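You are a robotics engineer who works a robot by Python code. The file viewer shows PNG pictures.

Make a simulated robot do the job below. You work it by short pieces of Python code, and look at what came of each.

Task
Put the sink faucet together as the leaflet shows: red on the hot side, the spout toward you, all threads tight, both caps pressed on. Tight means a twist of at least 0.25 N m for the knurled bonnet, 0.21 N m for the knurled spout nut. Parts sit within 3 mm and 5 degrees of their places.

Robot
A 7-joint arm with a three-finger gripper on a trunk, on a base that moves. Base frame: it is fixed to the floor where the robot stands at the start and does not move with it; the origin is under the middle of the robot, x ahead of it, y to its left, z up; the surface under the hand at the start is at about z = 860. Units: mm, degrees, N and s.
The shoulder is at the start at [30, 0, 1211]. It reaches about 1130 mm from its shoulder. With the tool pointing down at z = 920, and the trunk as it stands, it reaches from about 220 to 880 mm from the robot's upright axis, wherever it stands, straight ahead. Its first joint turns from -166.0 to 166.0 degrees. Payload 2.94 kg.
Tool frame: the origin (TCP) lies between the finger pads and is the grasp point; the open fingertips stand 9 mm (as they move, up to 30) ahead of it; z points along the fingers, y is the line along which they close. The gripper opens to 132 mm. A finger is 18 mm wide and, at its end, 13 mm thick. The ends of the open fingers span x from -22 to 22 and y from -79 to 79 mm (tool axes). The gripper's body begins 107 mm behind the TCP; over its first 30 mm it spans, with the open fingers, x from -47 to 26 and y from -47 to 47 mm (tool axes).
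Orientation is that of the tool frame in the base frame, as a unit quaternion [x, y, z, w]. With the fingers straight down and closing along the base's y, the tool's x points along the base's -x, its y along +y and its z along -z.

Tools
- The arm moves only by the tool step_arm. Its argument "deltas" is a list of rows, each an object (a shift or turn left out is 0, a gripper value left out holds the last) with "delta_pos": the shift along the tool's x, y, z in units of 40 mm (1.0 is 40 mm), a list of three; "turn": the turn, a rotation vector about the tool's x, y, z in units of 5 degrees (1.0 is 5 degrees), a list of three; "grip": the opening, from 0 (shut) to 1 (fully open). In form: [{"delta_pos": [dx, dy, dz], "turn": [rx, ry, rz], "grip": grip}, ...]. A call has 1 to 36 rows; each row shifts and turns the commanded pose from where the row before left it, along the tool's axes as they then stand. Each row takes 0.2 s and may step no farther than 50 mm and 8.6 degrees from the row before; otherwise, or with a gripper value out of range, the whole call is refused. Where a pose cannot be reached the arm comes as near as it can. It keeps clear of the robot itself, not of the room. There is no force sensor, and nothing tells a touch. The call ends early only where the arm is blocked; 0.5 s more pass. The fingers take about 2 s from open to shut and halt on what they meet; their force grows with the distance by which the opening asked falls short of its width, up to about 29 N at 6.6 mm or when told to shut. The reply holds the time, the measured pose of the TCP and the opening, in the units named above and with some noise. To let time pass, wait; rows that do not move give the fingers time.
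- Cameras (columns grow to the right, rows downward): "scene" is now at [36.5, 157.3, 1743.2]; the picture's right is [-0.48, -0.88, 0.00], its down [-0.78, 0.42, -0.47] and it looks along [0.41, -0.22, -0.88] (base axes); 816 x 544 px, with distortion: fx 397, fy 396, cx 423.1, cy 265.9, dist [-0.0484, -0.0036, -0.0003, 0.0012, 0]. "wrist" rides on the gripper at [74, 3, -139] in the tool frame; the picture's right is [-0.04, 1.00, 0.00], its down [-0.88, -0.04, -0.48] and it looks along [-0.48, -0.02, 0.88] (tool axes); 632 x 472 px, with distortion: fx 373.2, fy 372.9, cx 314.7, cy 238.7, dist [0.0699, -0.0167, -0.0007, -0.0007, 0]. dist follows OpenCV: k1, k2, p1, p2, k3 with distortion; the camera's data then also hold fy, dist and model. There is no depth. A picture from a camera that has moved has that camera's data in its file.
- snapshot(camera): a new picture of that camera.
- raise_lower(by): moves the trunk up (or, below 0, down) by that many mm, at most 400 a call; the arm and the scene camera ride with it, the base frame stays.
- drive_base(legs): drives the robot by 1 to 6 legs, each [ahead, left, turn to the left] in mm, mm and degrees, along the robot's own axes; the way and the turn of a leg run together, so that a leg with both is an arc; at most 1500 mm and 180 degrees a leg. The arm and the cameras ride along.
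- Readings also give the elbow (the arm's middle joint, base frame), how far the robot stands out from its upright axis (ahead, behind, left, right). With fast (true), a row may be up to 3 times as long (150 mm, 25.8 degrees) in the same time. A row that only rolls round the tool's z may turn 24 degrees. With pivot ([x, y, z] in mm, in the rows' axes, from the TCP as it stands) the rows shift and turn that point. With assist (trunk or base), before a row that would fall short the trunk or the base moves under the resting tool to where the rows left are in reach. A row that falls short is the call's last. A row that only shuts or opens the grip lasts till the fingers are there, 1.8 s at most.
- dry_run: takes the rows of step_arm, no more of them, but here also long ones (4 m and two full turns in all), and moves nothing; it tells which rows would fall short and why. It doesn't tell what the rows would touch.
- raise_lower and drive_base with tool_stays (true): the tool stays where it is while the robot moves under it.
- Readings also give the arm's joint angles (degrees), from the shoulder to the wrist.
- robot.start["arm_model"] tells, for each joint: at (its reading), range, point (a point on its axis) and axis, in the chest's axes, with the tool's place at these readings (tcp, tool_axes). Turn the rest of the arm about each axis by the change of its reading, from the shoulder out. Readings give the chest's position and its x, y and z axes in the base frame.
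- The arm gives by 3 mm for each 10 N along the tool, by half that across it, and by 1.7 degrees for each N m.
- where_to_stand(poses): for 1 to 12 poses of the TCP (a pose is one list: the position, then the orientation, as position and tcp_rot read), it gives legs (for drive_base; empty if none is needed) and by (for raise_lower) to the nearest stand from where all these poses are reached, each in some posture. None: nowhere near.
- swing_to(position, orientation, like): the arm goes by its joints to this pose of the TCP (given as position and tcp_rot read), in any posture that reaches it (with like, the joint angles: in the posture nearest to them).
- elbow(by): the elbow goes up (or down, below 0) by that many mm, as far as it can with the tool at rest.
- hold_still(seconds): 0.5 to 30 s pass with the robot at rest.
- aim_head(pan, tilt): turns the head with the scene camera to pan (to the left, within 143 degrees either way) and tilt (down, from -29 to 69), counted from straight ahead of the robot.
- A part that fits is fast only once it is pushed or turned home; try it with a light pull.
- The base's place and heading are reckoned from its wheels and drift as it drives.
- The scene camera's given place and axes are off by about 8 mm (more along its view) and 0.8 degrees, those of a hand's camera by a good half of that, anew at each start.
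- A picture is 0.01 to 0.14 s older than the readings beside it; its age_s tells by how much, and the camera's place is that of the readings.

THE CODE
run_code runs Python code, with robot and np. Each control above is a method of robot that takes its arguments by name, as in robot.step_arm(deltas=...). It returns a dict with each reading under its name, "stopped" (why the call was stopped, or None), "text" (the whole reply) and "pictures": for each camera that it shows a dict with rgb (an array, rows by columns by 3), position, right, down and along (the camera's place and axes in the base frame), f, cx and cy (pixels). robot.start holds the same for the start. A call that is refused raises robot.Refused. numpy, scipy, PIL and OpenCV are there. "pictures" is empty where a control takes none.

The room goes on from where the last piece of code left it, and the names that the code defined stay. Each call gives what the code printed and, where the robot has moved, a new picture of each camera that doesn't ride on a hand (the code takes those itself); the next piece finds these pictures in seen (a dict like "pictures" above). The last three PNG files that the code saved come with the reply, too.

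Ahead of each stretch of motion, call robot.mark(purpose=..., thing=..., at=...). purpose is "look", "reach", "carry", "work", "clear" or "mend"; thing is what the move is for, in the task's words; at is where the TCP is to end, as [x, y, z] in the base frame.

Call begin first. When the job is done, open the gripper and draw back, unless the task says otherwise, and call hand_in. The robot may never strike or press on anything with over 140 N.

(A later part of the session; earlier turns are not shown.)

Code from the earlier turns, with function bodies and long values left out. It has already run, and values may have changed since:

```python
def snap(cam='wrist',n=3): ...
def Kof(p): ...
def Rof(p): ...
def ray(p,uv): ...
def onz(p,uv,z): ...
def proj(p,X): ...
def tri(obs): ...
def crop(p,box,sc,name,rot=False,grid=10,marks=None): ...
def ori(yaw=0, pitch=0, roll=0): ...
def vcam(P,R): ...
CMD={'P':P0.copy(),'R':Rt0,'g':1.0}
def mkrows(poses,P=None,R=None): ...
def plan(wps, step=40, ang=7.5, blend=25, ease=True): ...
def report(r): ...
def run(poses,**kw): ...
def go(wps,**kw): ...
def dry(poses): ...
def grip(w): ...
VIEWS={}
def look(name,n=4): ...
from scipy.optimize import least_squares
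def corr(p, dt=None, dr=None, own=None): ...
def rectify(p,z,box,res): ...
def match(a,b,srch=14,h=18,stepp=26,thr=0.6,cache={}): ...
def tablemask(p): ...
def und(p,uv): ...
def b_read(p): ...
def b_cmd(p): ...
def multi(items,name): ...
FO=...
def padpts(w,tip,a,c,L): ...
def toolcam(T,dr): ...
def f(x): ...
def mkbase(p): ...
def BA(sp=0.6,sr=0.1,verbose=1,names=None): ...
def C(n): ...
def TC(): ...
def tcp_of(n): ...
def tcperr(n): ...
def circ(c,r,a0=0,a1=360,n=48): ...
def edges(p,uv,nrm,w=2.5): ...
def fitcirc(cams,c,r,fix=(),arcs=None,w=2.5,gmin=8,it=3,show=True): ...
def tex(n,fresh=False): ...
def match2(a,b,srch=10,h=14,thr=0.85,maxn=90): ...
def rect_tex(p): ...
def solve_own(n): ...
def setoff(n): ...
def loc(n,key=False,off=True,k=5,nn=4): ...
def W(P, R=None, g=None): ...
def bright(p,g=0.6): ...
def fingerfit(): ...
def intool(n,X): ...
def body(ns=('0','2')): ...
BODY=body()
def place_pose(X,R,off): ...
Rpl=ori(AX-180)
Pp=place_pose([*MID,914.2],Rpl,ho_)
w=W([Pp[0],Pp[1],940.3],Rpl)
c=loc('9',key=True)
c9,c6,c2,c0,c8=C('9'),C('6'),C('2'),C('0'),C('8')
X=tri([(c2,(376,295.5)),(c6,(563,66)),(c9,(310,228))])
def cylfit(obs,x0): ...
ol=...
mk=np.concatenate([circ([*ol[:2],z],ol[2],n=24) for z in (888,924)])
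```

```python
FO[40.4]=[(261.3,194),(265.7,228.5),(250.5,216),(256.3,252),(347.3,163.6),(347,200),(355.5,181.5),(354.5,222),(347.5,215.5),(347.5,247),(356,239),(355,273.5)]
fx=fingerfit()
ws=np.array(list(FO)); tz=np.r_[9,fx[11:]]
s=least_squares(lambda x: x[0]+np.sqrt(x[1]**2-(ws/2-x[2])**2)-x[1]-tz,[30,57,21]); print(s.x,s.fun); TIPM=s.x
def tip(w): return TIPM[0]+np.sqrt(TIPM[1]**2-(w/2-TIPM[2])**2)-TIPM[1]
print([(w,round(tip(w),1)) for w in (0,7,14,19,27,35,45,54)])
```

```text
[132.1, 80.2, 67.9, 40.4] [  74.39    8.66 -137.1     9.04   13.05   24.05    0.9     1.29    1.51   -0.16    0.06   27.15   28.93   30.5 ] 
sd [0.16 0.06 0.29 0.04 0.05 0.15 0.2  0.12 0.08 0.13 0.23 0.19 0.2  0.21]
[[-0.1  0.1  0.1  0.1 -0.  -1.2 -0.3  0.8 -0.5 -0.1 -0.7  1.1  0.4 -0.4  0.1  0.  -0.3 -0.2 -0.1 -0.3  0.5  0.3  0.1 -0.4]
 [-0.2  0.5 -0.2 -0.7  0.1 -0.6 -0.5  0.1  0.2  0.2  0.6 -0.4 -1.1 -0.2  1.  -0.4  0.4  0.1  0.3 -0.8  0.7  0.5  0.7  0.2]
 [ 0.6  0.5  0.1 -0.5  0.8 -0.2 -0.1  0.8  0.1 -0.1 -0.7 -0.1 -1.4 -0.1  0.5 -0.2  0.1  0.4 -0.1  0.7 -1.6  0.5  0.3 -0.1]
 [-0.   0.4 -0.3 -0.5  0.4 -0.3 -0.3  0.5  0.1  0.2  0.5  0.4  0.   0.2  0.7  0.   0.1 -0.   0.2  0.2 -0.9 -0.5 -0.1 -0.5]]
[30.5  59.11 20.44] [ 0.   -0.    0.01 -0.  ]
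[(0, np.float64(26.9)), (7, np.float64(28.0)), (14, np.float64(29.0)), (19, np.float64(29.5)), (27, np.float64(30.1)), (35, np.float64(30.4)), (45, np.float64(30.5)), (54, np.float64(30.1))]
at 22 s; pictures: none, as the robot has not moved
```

```python
Rc_=ori(-68)
def vgrasp(xy,ztip,dia,R):
    # TCP for a round part held between the single finger and the inner edges of the pair
    r=dia/2; e=np.sqrt(r*r-16); return np.array([xy[0],xy[1],ztip+tip(r+e)])-R.apply([0,(r-e)/2,0])
Pg=vgrasp((654.5,95.8),885.2,19,Rc_); print(Pg)
go([W(Pg+[0,0,60],Rc_,32),W(Pg,Rc_)],step=30)
c=loc('10',key=True)
r2=fitcirc([C('9'),c],[654.4,96,892.5],9.5,arcs=[[(-50,230)],[(40,190)]],w=3,gmin=3)
crop(bright(c),(230,130,390,472),4,'a.png',marks=proj(c,circ(r2,r2[3])))
```

```text
[654.09  95.63 914.6 ]
t 23.6 pos [656.3  97.  917.3] err [ 0.66 -0.49  4.8 ] rerr [-0.07, -0.11, -0.13] w 31.8 J [-8.7, 32.5, 26.3, 82.1, 0.1, 38.6, 76.6]  
view 10 fit (402, np.float64(0.3)) own [-1.58 -0.79 -0.74  0.03  0.04  0.12] TCP [655.35  96.65 915.78] tcp-cmd [-0.3  -0.84  3.28] [-0.03 -0.12  0.04]
circle [653.24  98.73 902.45   9.53] n [41, 17] med 0.34
at 24 s; pictures: scene, a.png
```

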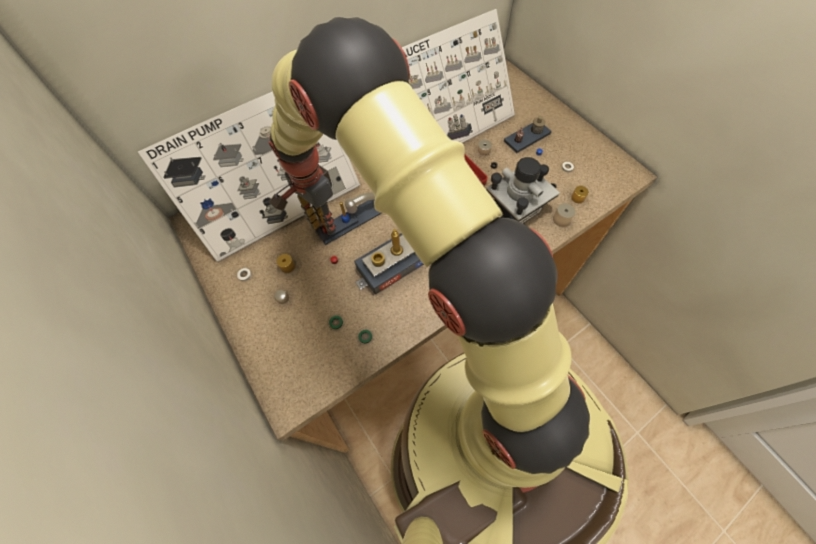

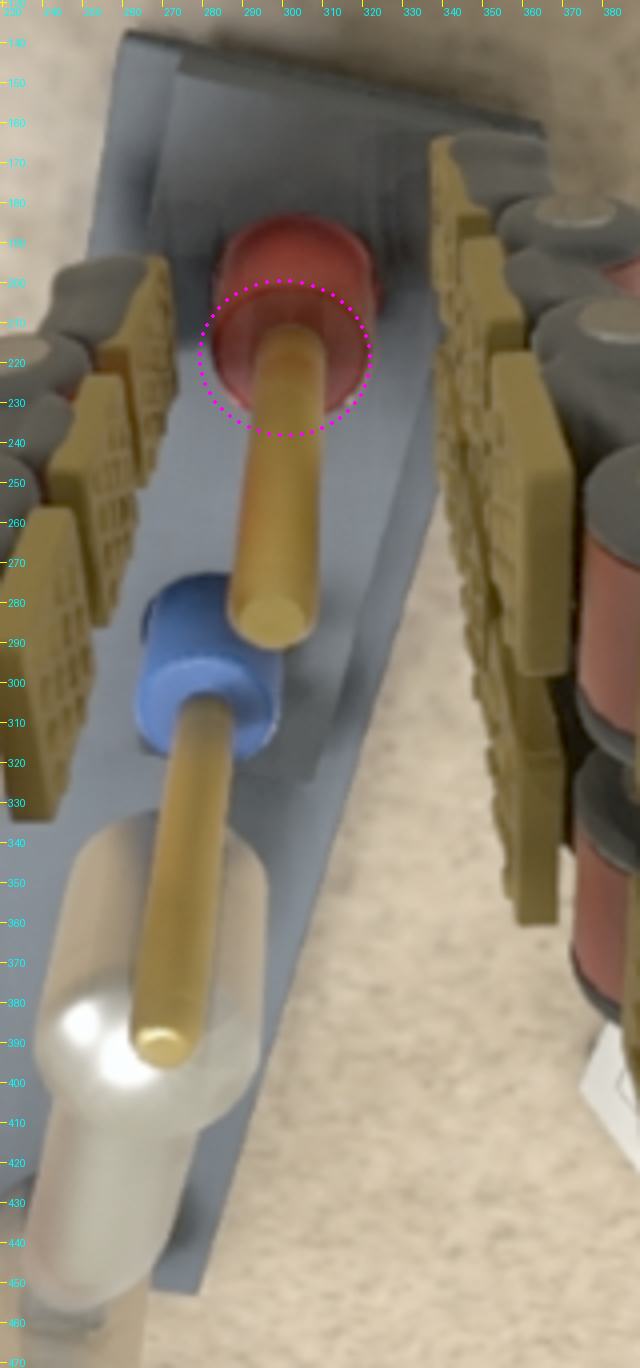

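```python
c10=c
print('red tip',tri([(c9,(330.2,185)),(c10,(297.5,284.7))]))
print('blue tip',tri([(c2,(385,332.5)),(c6,(619,70.8)),(c9,(308.3,267.5)),(c10,(270.3,391))]))
bt=fitcirc([c2,c6,c9,c10],[661,40.2,892],9.4,arcs=[[(30,330)],[(40,320)],[(-50,230)],[(-40,230)]],w=1.5,gmin=4)
rt_=fitcirc([c10],onz(c10,(302,216),bt[2]),9.4,fix='zr',arcs=[[(-30,250)]],w=2,gmin=1.5)
print(onz(c10,(302,217),bt[2]))
crop(bright(c10),(260,170,345,330),8,'a.png',marks=proj(c10,np.r_[circ(rt_,rt_[3]),circ(bt,bt[3])]))
```

```text
red tip (array([654.7 ,  95.09, 946.74]), [array([0.2, 0.1]), array([-0.3, -0.1])])
blue tip (array([660.86,  40.76, 946.53]), [array([0.2, 0. ]), array([-0.3,  0.5]), array([0.2, 0. ]), array([-0.3, -0.2])])
circle [661.08  40.16 892.86   9.51] n [42, 37, 43, 39] med 0.26
circle [654.57  95.52 892.86   9.4 ] n [34] med 0.19
[654.51  95.76 892.86]
at 24 s; pictures: a.png
```

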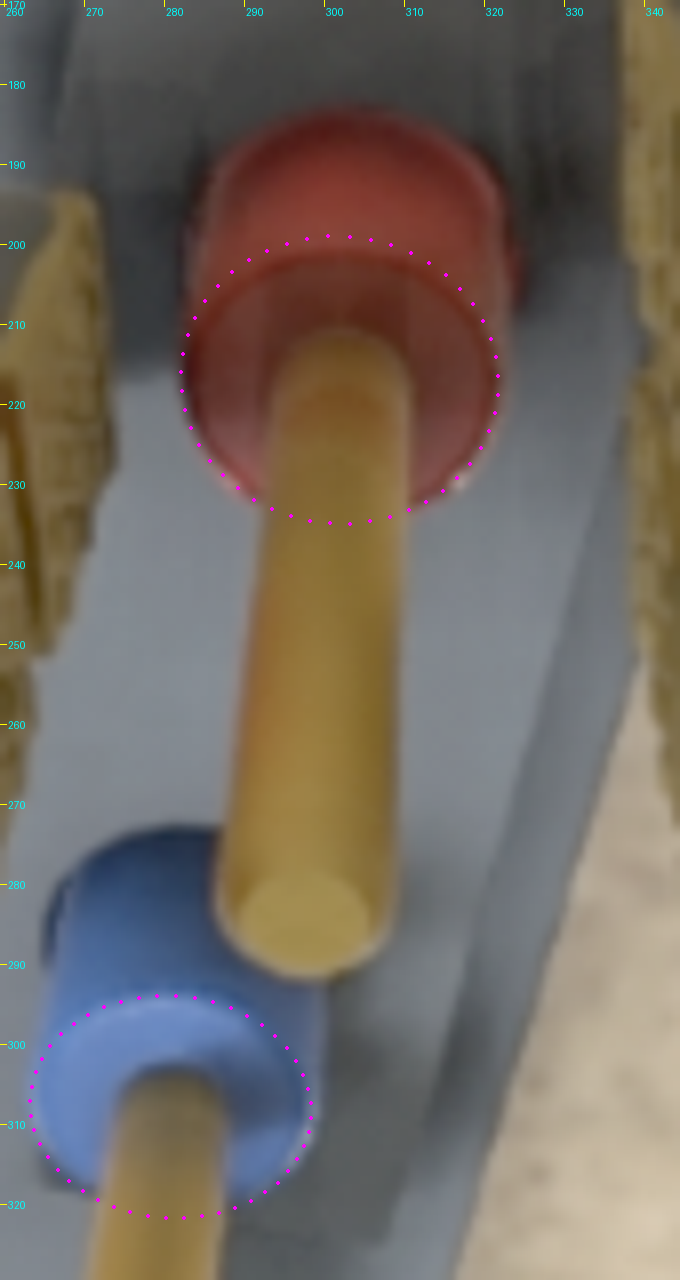

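```python
def close_at(P,R,w):
    q=W(P,R); return run([(q[0],q[1],None),(q[0],q[1],w/132)])
Pg=vgrasp((654.6,95.2),885.6,19,Rc_)
close_at(Pg,Rc_,10)
cg=loc('11')
HOT=BODY[1,:2].copy();COLD=BODY[0,:2].copy()
robot.mark(purpose='carry',thing='red cartridge',at=[*HOT,965])
Ph=vgrasp(HOT,965,19,Rc_)
go([W(Pg+[0,0,45]),W([600,75,1003]),W(Ph+[0,0,2])],blend=25)
c=loc('12',key=True)
multi([(bright(cg),(250,150,360,310),6),(bright(c),(250,110,360,310),6,proj(c,circ(BODY[1],10.3)))],'a.png')
```

```text
t 24.6 pos [654.9  95.3 913.6] err [ 0.41 -0.57  1.89] rerr [-0.09, -0.21, -0.04] w 18.7 J [-8.7, 32.5, 26.5, 82.3, 0.0, 38.3, 76.6]  
view 11 fit (424, np.float64(0.31)) own [-1.61 -0.53  0.43  0.09 -0.02  0.14] TCP [654.08  95.46 914.1 ] tcp-cmd [-0.4  -0.41  2.39] [-0.01 -0.28  0.14]
t 26.7 pos [484.8  26.3 995.5] err [-1.65 -0.66  1.49] rerr [-0.06, -0.37, 0.06] w 18.7 J [-3.3, 5.6, 31.9, 109.4, 0.1, 32.7, 71.2]  
view 12 fit (398, np.float64(0.3)) own [-0.8  -0.72 -0.56  0.04 -0.07  0.02] TCP [485.05  26.24 994.55] tcp-cmd [-1.39 -0.72  0.54] [ 0.02 -0.37  0.12]
at 27 s; pictures: scene, a.png
```

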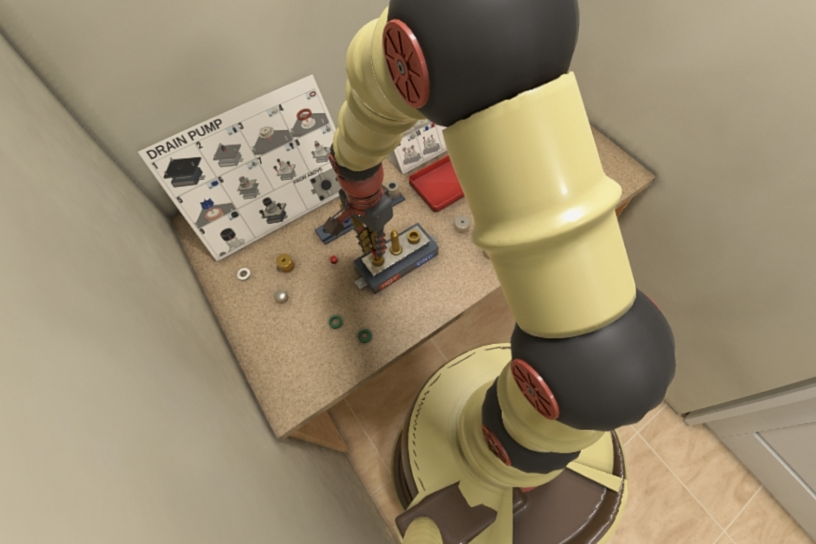

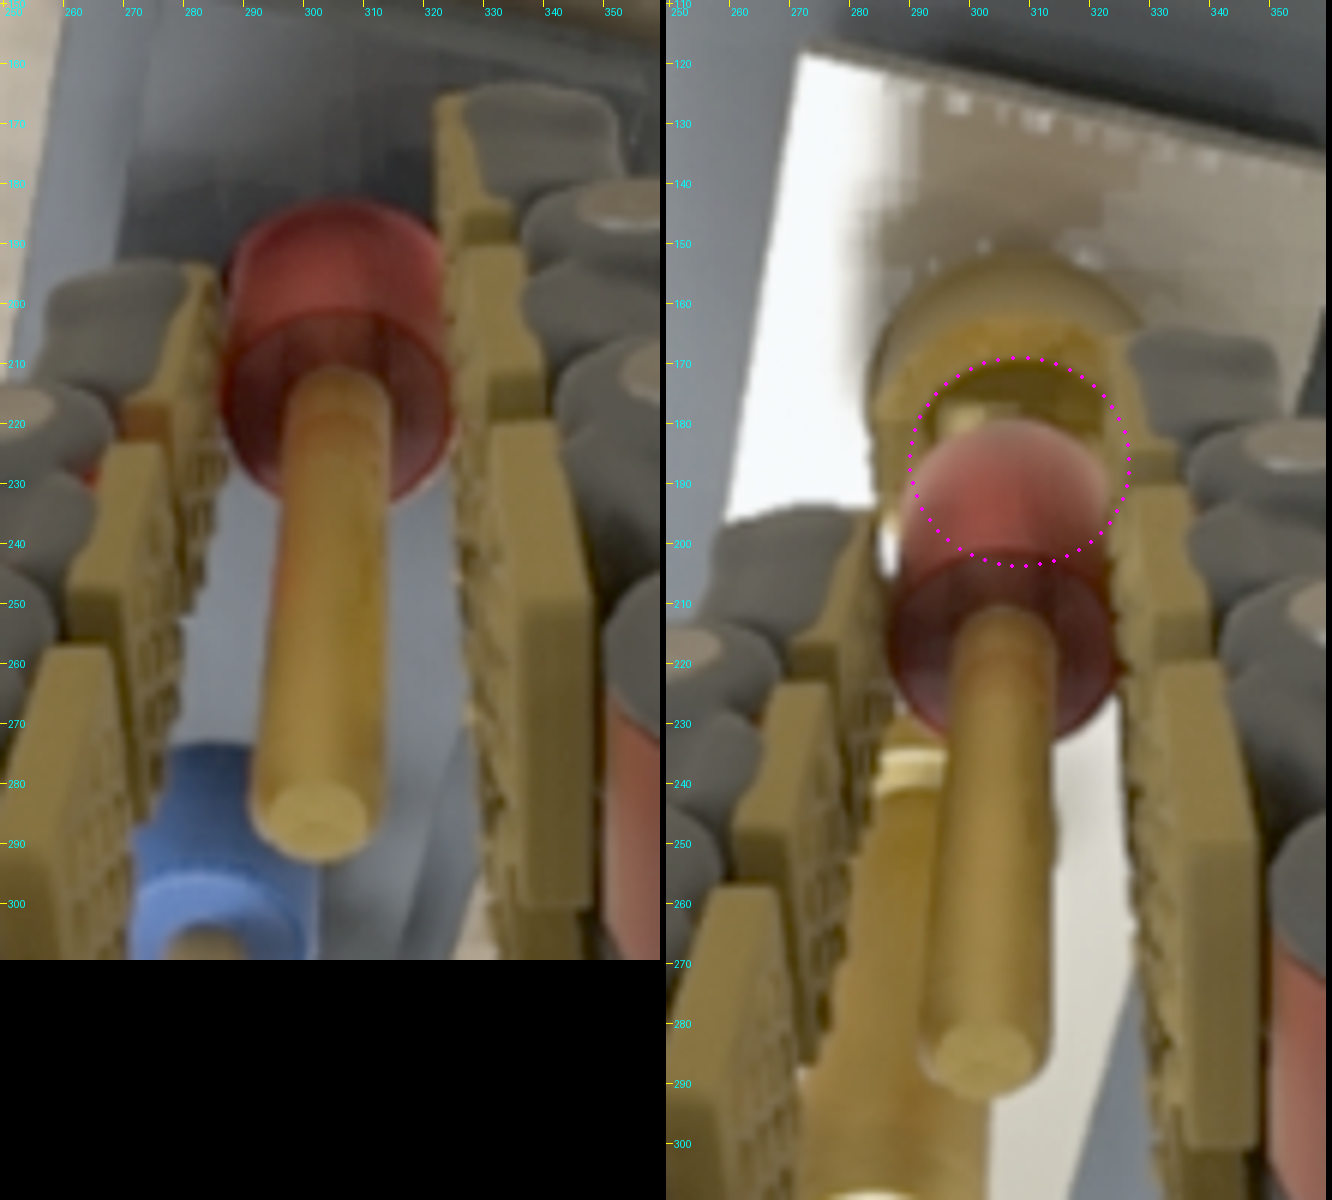

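```python
def TV(n):
    t=TC(); t['rgb']=VIEWS[n]['rgb']; return t
t=TV('12')
top=fitcirc([t],onz(t,(305.5,217.3),21.2),9.4,fix='z',arcs=[[(-150,150)]],w=1.5,gmin=2)
tp=onz(t,(302.7,286.3),-32.6); print(top,tp,onz(t,(305.5,217.3),21.2))
bot=fitcirc([t],[*top[:2],48],9.4,fix='xyr',arcs=[[(-60,60)]],w=4,gmin=3)
bot2=fitcirc([t],[*top[:2],bot[2]],9.4,fix='zr',arcs=[[(-80,60)]],w=2,gmin=3)
crop(bright(t),(270,160,345,305),9,'a.png',marks=proj(t,np.r_[circ(top,top[3]),circ(bot2,9.4),[tp]]))
```

```text
circle [-0.61  0.75 21.2   9.05] n [42] med 0.15
[-0.61  0.75 21.2   9.05] [ -0.83   0.92 -32.6 ] [ 0.06  0.55 21.2 ]
circle [-0.61  0.75 49.08  9.4 ] n [19] med 0.14
circle [-0.53  0.52 49.08  9.4 ] n [20] med 0.12
at 27 s; pictures: a.png
```

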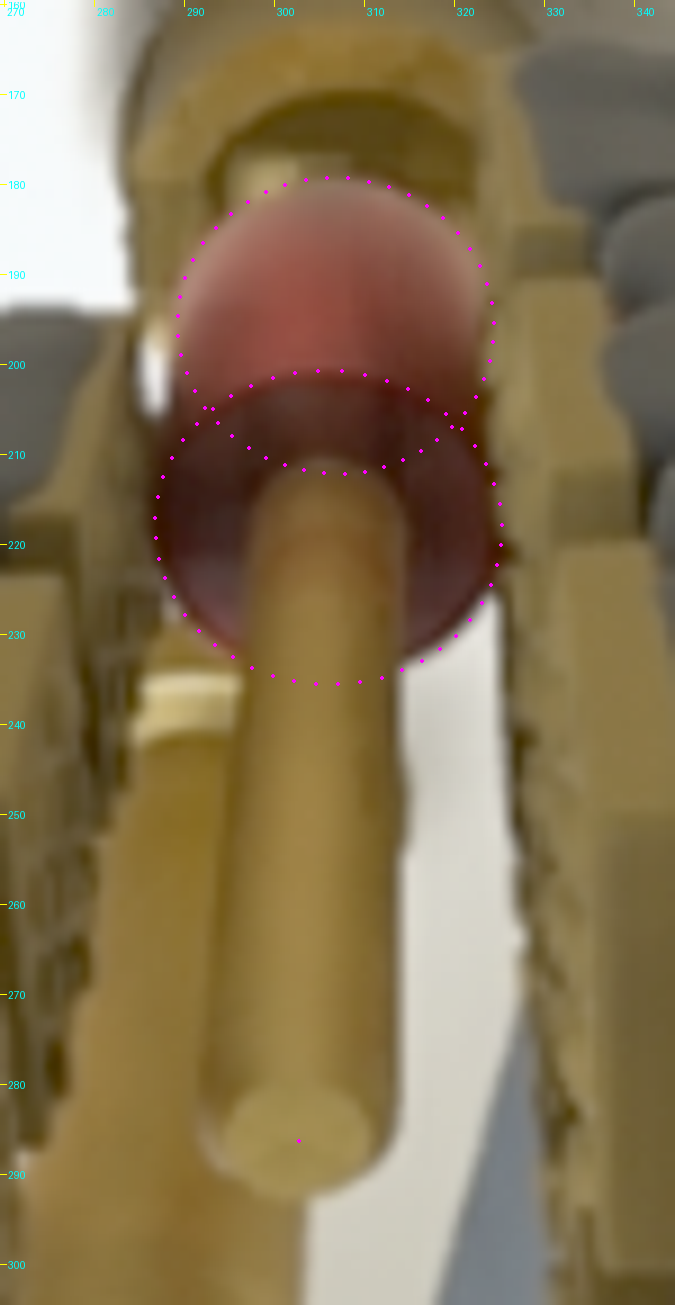

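```python
def where(n,off):
    P,R=tcp_of(n); return P+R.apply(off)
off=np.array([-.55,.55,49.1])
go([W(place_pose([*HOT,935.5],Rc_,off),Rc_)],step=8)
c=loc('13'); e=where('13',off); print('end',e,e[:2]-HOT)
assert np.linalg.norm(e[:2]-HOT)<1.2
go([W(place_pose([*HOT,934],Rc_,off),Rc_),W(place_pose([*HOT,914.3],Rc_,off),Rc_)],step=7,blend=.5)
c=loc('14',off=False); e=where('14',off); print('end',e,e[:2]-HOT)
crop(bright(c),(250,130,360,310),6,'a.png',marks=proj(c,circ(BODY[1],10.3)))
```

```text
t 27.5 pos [488.7  27.9 985.8] err [1.57 0.17 1.74] rerr [0.19, 0.07, 0.14] w 18.7 J [-3.2, 6.7, 32.2, 108.8, 0.4, 32.4, 70.8]  
view 13 fit (390, np.float64(0.28)) own [-0.97 -0.55 -0.34 -0.03 -0.07  0.03] TCP [487.37  26.79 985.67] tcp-cmd [ 0.24 -0.94  1.62] [0.19 0.01 0.2 ]
end [487.76  26.63 936.57] [ 1.3  -0.08]
Traceback (most recent call last):
  File "code31", line 7, in <module>
    assert np.linalg.norm(e[:2]-HOT)<1.2
           ^^^^^^^^^^^^^^^^^^^^^^^^^^^^^
AssertionError
at 27 s; pictures: scene
```

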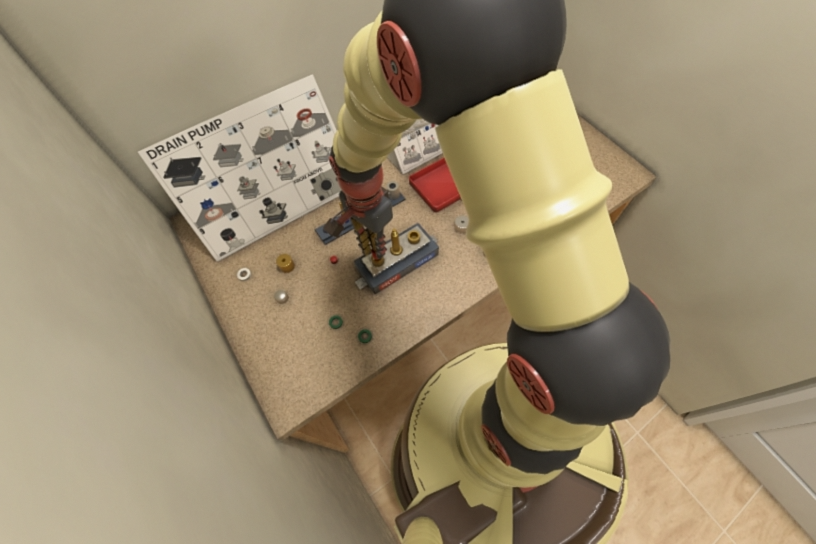

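```python
go([W(place_pose([*HOT,934.5],Rc_,off),Rc_),W(place_pose([*HOT,914.3],Rc_,off),Rc_)],step=6,blend=.5)
c=loc('14',off=False); e=where('14',off); print('end',e,e[:2]-HOT)
crop(bright(c),(250,130,360,310),6,'a.png',marks=proj(c,circ(BODY[1],10.3)))
```

```text
t 28.6 pos [485.6  29.  964.3] err [0.1  1.05 2.52] rerr [-0.06, 0.05, 0.38] w 18.7 J [-3.4, 8.2, 33.8, 108.6, -0.2, 29.2, 71.5]  
view 14 fit (411, np.float64(0.29)) own [-0.59 -1.3  -0.4   0.08 -0.02 -0.09] TCP [485.05  26.81 963.78] tcp-cmd [-0.45 -1.14  2.  ] [ 0.04 -0.    0.29]
end [485.78  26.38 914.68] [-0.68 -0.33]
at 29 s; pictures: scene, a.png
```

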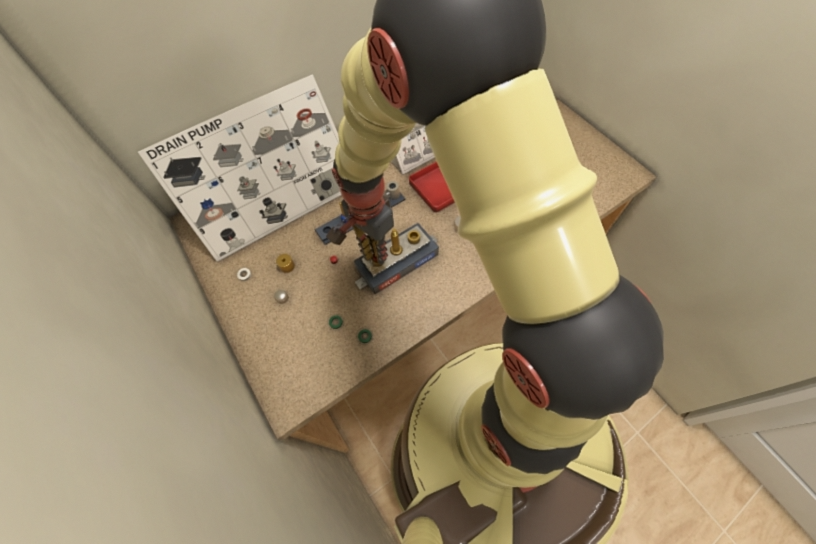

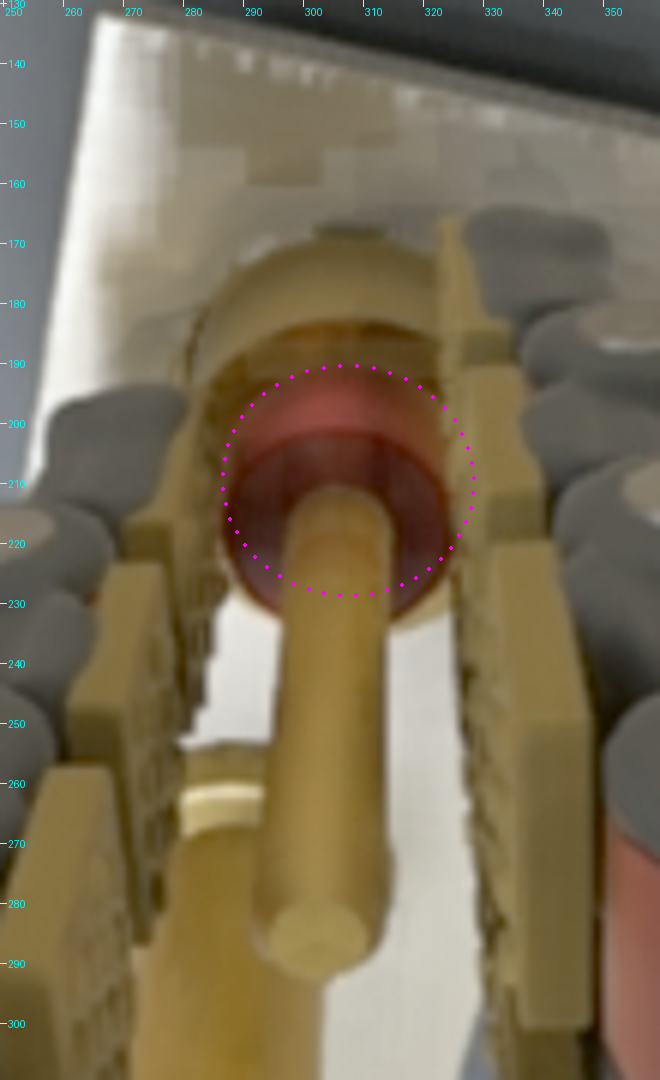

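```python
run([(CMD['P']+[0.4,0.2,-2.5],CMD['R'],None)])
c=loc('15',off=False); e=where('15',off); print('end',e,e[:2]-HOT)
robot.mark(purpose='clear',thing='red cartridge',at=[*HOT,1035])
run([(CMD['P']+[0,0,2],CMD['R'],30/132),(CMD['P']+[0,0,2],CMD['R'],None),(CMD['P']+[0,0,2],CMD['R'],None)])
robot.mark(purpose='reach',thing='blue cartridge',at=[661,40,915])
Rb=ori(-68)
go([W([*HOT,1034]),W([520,30,1038]),W([661,41,990],Rb,28)],blend=8)
c=loc('16',key=True)
crop(bright(c,.8),(0,0,632,472),2.4,'a.png',grid=20)
```

```text
t 29.0 pos [485.8  29.  964.2] err [-0.1   0.85  4.92] rerr [-0.03, -0.11, 0.22] w 18.7 J [-3.4, 8.4, 33.8, 108.4, -0.3, 29.2, 71.7]  
view 15 fit (407, np.float64(0.28)) own [-0.56 -1.24 -0.4   0.04  0.02 -0.02] TCP [485.21  26.86 963.7 ] tcp-cmd [-0.69 -1.29  4.42] [ 0.   -0.06  0.28]
end [485.99  26.4  914.6 ] [-0.47 -0.31]
t 30.0 pos [485.8  27.8 963.4] err [-0.1  -0.35  2.12] rerr [-0.09, 0.2, -0.35] w 29.5 J [-3.5, 8.4, 33.8, 108.4, -0.4, 29.3, 72.3]  
t 32.1 pos [661.8  39.4 990.4] err [ 1.04 -2.54  2.02] rerr [0.03, 0.39, -0.19] w 28.1 J [-3.6, 26.9, 24.3, 82.9, -0.2, 45.9, 72.1]  
view 16 fit (410, np.float64(0.3)) own [-0.51  0.33  0.03  0.02 -0.01  0.03] TCP [661.12  40.09 990.53] tcp-cmd [ 0.36 -1.85  2.15] [ 0.04  0.4  -0.15]
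at 32 s; pictures: scene, a.png
```

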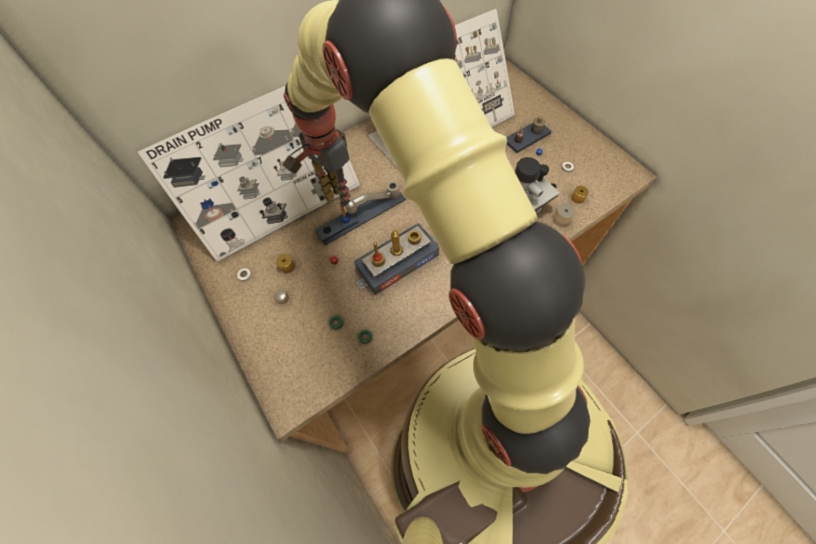

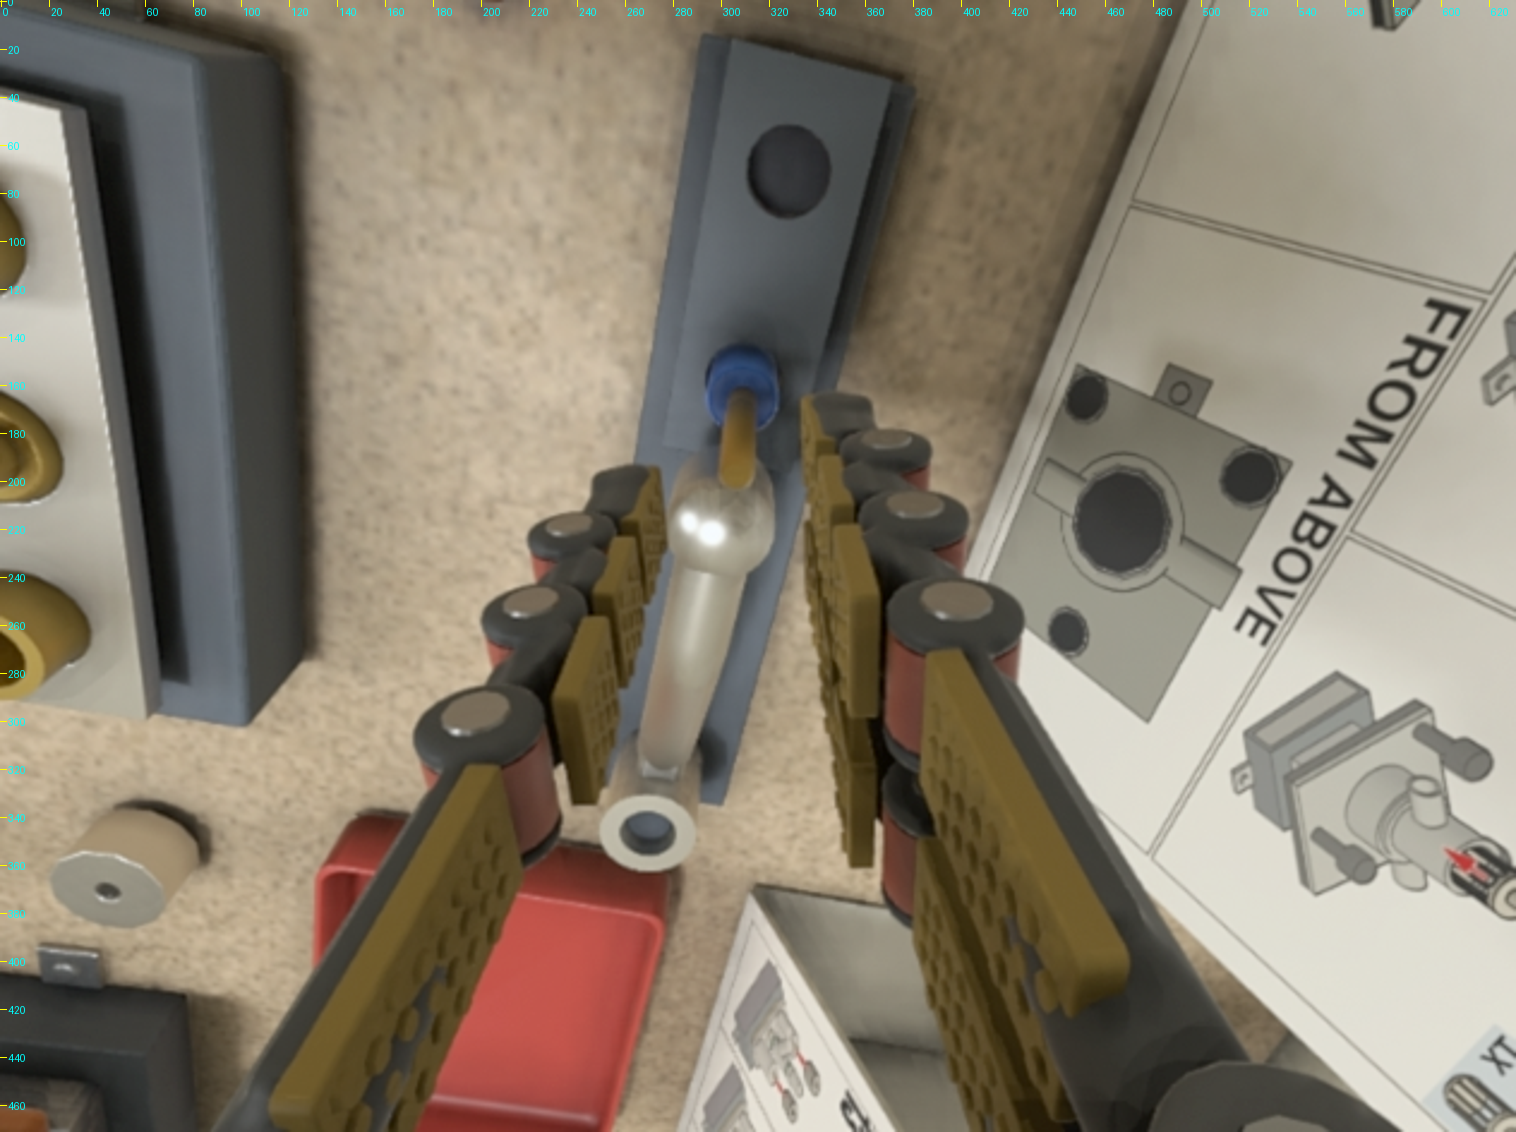

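```python
c16=c
def sphfit(obs,x0):
    def f(x): return [np.linalg.norm(np.cross(ray(p,uv),x[:3]-p['position']))-x[3] for p,uv in obs]
    s=least_squares(f,x0); return s.x,s.fun
print(sphfit([(c10,(238.5,390)),(c10,(294.5,393)),(c10,(247,405)),(c10,(286,407)),(c16,(278,216)),(c16,(322.5,217)),(c16,(284,233)),(c16,(316,234)),(c6,(610,101)),(c6,(595,85)),(c6,(603,117)),(c6,(577,127)),(c2,(372.3,323)),(c2,(360,334.3)),(c9,(282.7,282)),(c9,(322.3,279))],[663.4,18.3,925,13]))
OUT=np.array([663.4,18.3]); BL=np.array([661.0,40.3])
for yaw in (-65,-68,-71,-74,-77):
    R=ori(yaw); o=R.inv().apply([*(OUT-BL),0])[:2]-[.7,0]
    print(yaw,o,'pair',round(8.5+1.5-o[1]-13.3,1),'single',round(np.hypot(o[0]+9,o[1]+9.4+1.5)-13.3,1))
crop(bright(c16),(260,130,350,250),9,'a.png',marks=proj(c16,np.r_[circ([*OUT,925],13.3),circ([*BL,892.9],9.4)]))
```

```text
(array([663.68,  18.71, 924.54,  13.46]), array([ 0.59,  0.41, -0.4 ,  0.37, -0.19, -0.02,  0.07,  0.38,  0.19, -0.3 ,  0.04, -1.16, -0.42, -0.43,  0.76,  0.11]))
-65 [-21.65  -7.12] pair 3.8 single -0.1
-68 [-22.    -6.02] pair 2.7 single 0.6
-71 [-22.28  -4.89] pair 1.6 single 1.3
-74 [-22.51  -3.76] pair 0.5 single 2.0
-77 [-22.68  -2.61] pair -0.7 single 2.7
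at 32 s; pictures: a.png
```

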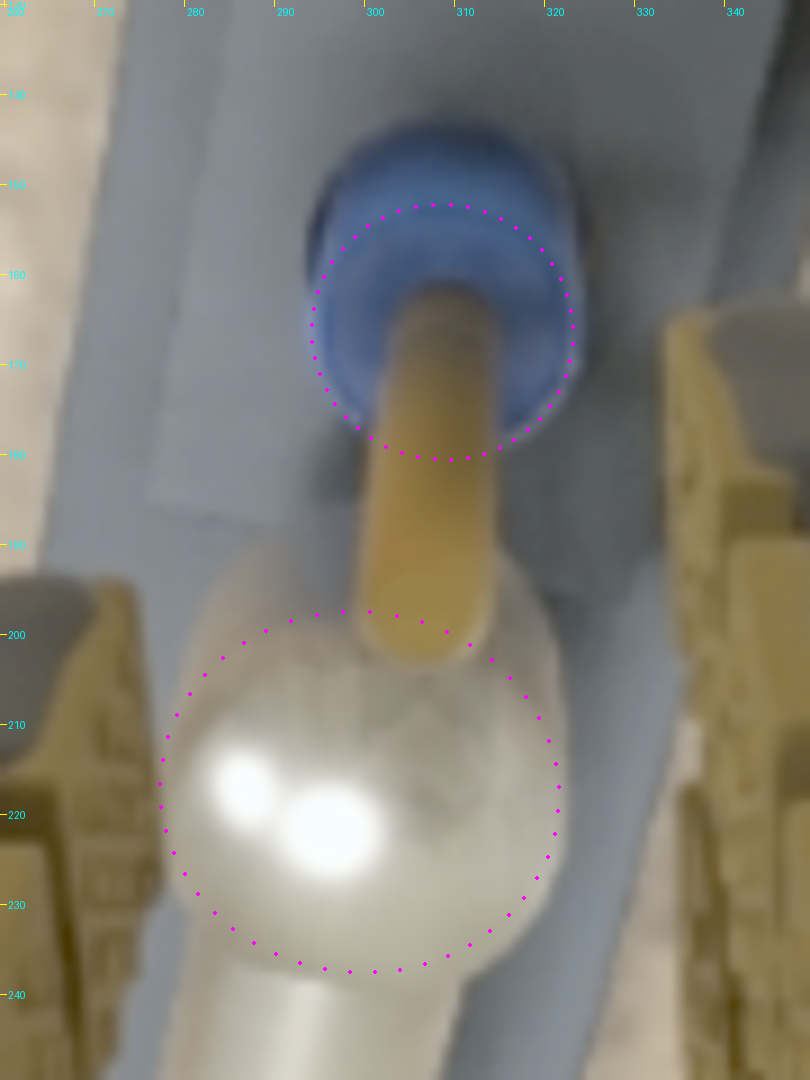

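```python
hr=fitcirc([c16],onz(c16,(328.5,71),875),10.7,fix='z',w=3,gmin=3)
Rb=ori(-71)
Pg=vgrasp(BL,885.6,19,Rb)+Rb.apply([.6,0,0])
go([W(Pg+[0,0,60],Rb,33),W(Pg,Rb)],step=25)
c=loc('17',key=True); print(Pg)
crop(bright(c),(240,150,370,340),7,'a.png',marks=proj(c,np.r_[circ([*OUT,925],13.3),circ([*BL,892.9],9.4),circ([*BL,875],hr[3])]))
```

```text
circle [654.82  95.34 875.    10.77] n [60] med 0.1
t 33.4 pos [660.9  41.1 915.5] err [ 0.88 -1.48  2.65] rerr [-0.03, 0.31, -0.19] w 32.7 J [-3.7, 32.0, 27.3, 81.6, -0.1, 38.6, 74.7]  
view 17 fit (413, np.float64(0.29)) own [-0.5  -0.38 -0.3   0.01 -0.04  0.04] TCP [660.56  40.47 915.52] tcp-cmd [ 0.54 -2.11  2.68] [-0.02  0.24 -0.07]
[660.39  40.72 915.  ]
at 33 s; pictures: scene, a.png
```

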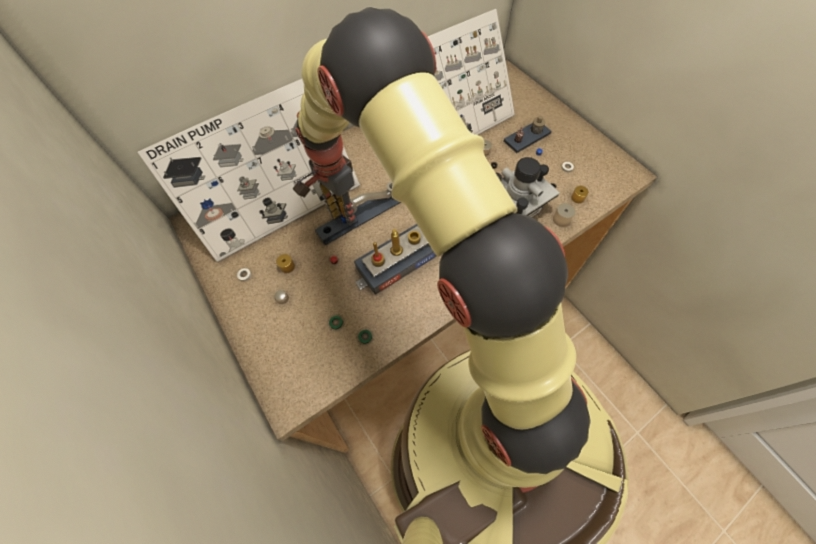

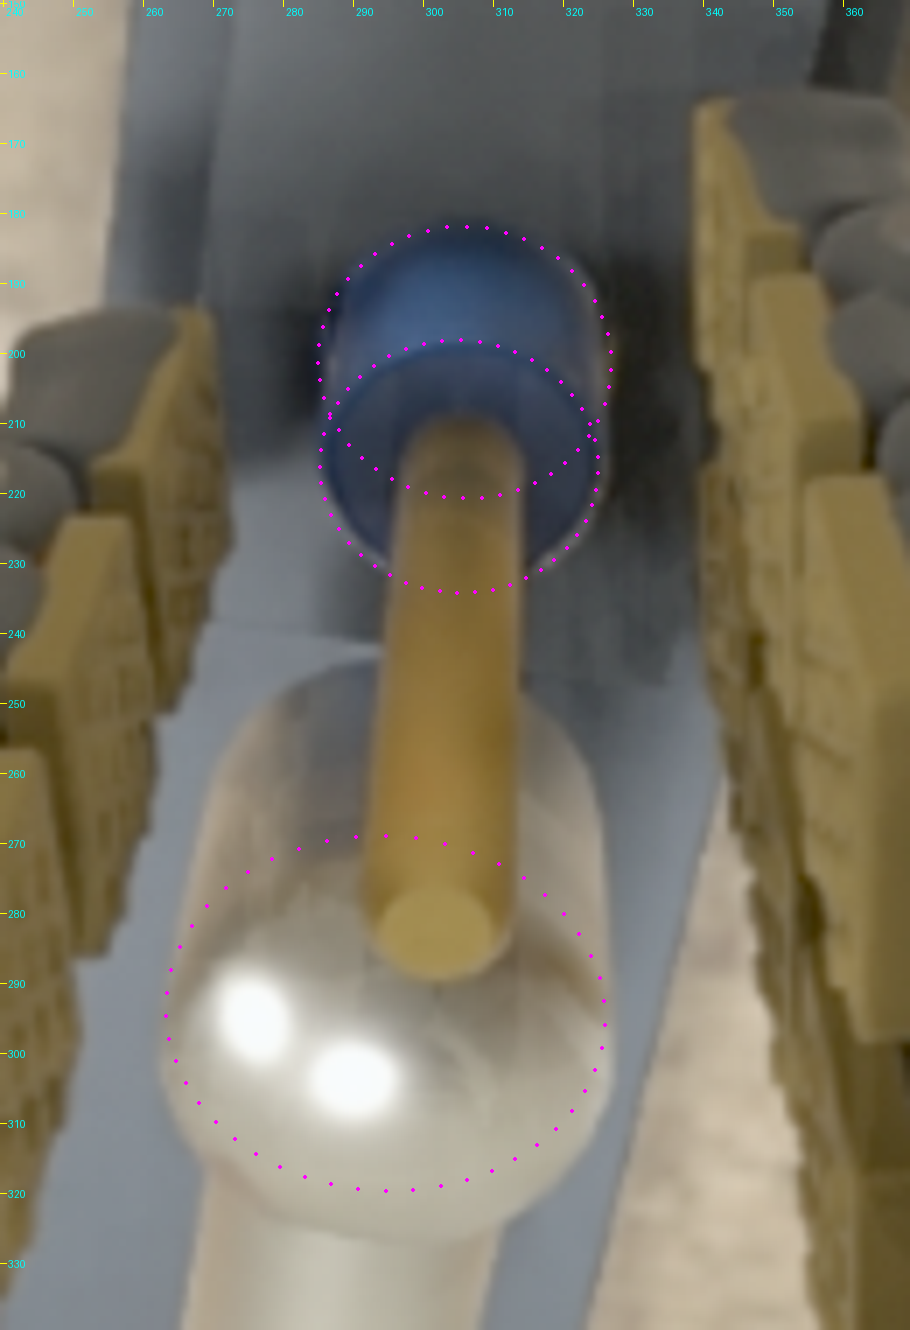

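```python
run([(CMD['P'],CMD['R'],10/132)])
cg=loc('18'); ztop=tcp_of('18')[0][2]-892.86
robot.mark(purpose='carry',thing='blue cartridge',at=[*COLD,965])
P0_=CMD['P'].copy(); aw=np.array([-.11,1,0])
lift=[(P0_+aw*.8+[0,0,3],CMD['R'],None),(P0_+aw*1.3+[0,0,9],CMD['R'],None),(P0_+aw*2+[0,0,18],CMD['R'],None),(P0_+aw*5+[0,0,38],CMD['R'],None)]
save=CMD['P'].copy(); CMD['P']=lift[-1][0]
Ph=place_pose([*COLD,942],Rb,off)
rest=plan([W([655,46,1002]),W([560,-60,1005]),W(Ph+[0,0,8]),W(Ph)],blend=20); CMD['P']=save
run(lift+rest)
c=loc('19',key=True)
t=TV('19')
top=fitcirc([t],[-.3,.6,ztop],9.3,fix='z',arcs=[[(-150,150)]],w=2,gmin=2)
bot2=fitcirc([t],[*top[:2],ztop+27.9],9.4,fix='zr',arcs=[[(-80,60)]],w=2.5,gmin=3)
multi([(bright(cg),(250,150,360,340),5),(bright(t),(250,130,360,320),6,np.r_[proj(t,np.r_[circ(top,top[3]),circ(bot2,9.4)]),proj(c,circ(BODY[0],10.3))])],'a.png')
print(where('19',bot2[:3]),COLD)
```

```text
t 34.6 pos [661.4  41.3 916. ] err [ 1.38 -1.28  3.15] rerr [-0.03, 0.31, -0.19] w 18.5 J [-3.7, 32.0, 27.3, 81.5, -0.2, 38.8, 74.8]  
view 18 fit (426, np.float64(0.27)) own [-0.98  0.1  -0.01  0.04 -0.01  0.07] TCP [660.97  40.68 916.03] tcp-cmd [ 0.95 -1.9   3.18] [-0.08  0.25 -0.06]
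t 37.6 pos [496.  -73.5 988. ] err [-0.46 -1.16  0.08] rerr [0.03, -0.01, -0.09] w 18.5 J [9.1, 7.5, 32.9, 106.7, 0.3, 32.2, 61.6]  
view 19 fit (384, np.float64(0.33)) own [-0.66  0.22  0.47  0.06 -0.01 -0.01] TCP [495.43 -73.61 988.23] tcp-cmd [-1.02 -1.26  0.31] [ 0.08  0.   -0.11]
circle [-0.16  0.81 23.17  9.01] n [43] med 0.19
circle [-0.17  0.46 51.07  9.4 ] n [23] med 0.27
[496.28 -73.57 937.16] [498.11 -74.58]
at 38 s; pictures: scene, a.png
```

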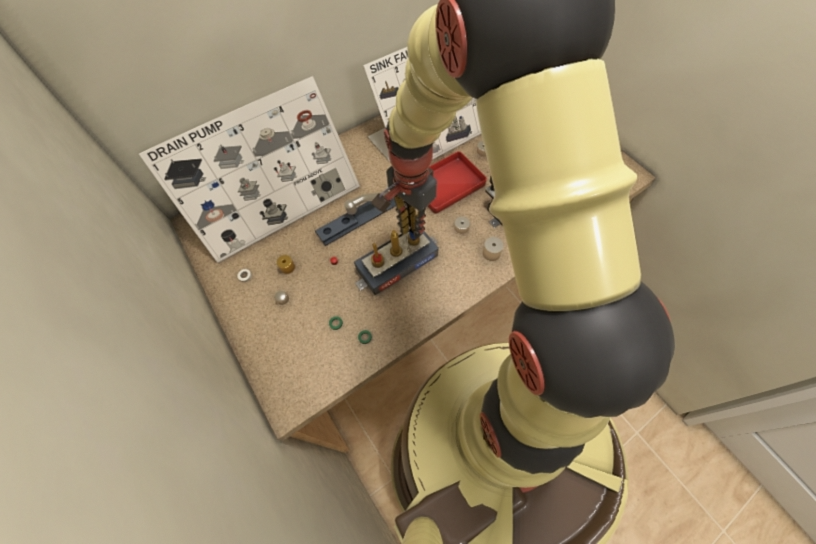

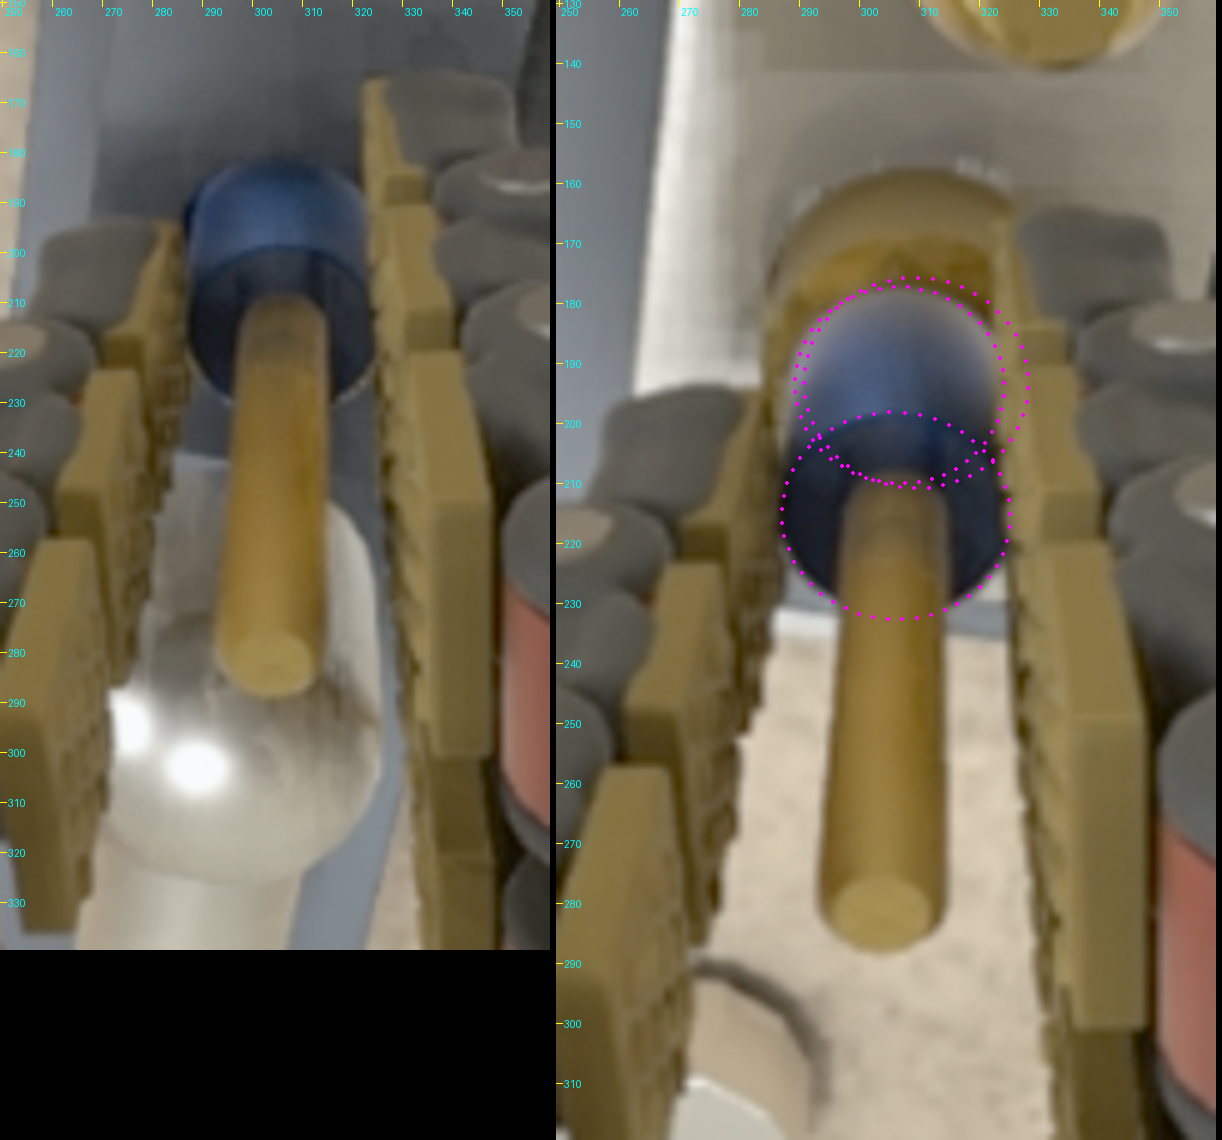

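```python
cnt=[20]
def nxt():
    cnt[0]+=1; return str(cnt[0])
def align(xy,z,R,off,tol=.6,tries=3,dz=.6,step=10):
    # bring the held part's end over xy at height z; returns the last view's name
    for i in range(tries):
        go([W(place_pose([*xy,z-i*dz],R,off),R)],step=step)
        n=nxt(); loc(n); e=where(n,off); print('   end',e,'miss',e[:2]-xy)
        if np.linalg.norm(e[:2]-xy)<tol: return n,True
    return n,False
off=np.array([-.2,.55,51.07])
n,ok=align(COLD,935.3,Rb,off,tol=.8)
assert ok
go([W(place_pose([*COLD,933.5],Rb,off),Rb),W(place_pose([*COLD,913],Rb,off),Rb)],step=6,blend=.5)
n=nxt(); c=loc(n,off=False); e=where(n,off); print('end',e,e[:2]-COLD)
crop(bright(c),(250,130,360,310),6,'a.png',marks=proj(c,circ(BODY[0],10.3)))
```

```text
t 38.4 pos [498.4 -74.1 986.6] err [-0.15 -0.79  0.54] rerr [0.07, -0.41, -0.06] w 18.5 J [9.2, 8.0, 33.0, 106.3, 0.3, 32.2, 61.5]  
view 21 fit (399, np.float64(0.31)) own [-1.33  0.08 -0.1   0.03 -0.01 -0.  ] TCP [497.62 -74.31 986.35] tcp-cmd [-0.93 -1.    0.29] [ 0.15 -0.44 -0.08]
   end [498.6  -74.27 935.29] miss [0.49 0.32]
t 39.9 pos [498.8 -74.  966.7] err [ 0.35 -0.43  2.92] rerr [-0.07, -0.15, -0.12] w 18.5 J [9.0, 10.2, 33.9, 105.2, -0.4, 30.7, 62.4]  
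view 22 fit (389, np.float64(0.3)) own [-1.01 -0.67 -1.05  0.   -0.02  0.07] TCP [497.69 -74.7  965.81] tcp-cmd [-0.76 -1.13  2.03] [-0.06 -0.14 -0.05]
end [498.01 -74.89 914.73] [-0.1  -0.31]
at 40 s; pictures: scene, a.png
```

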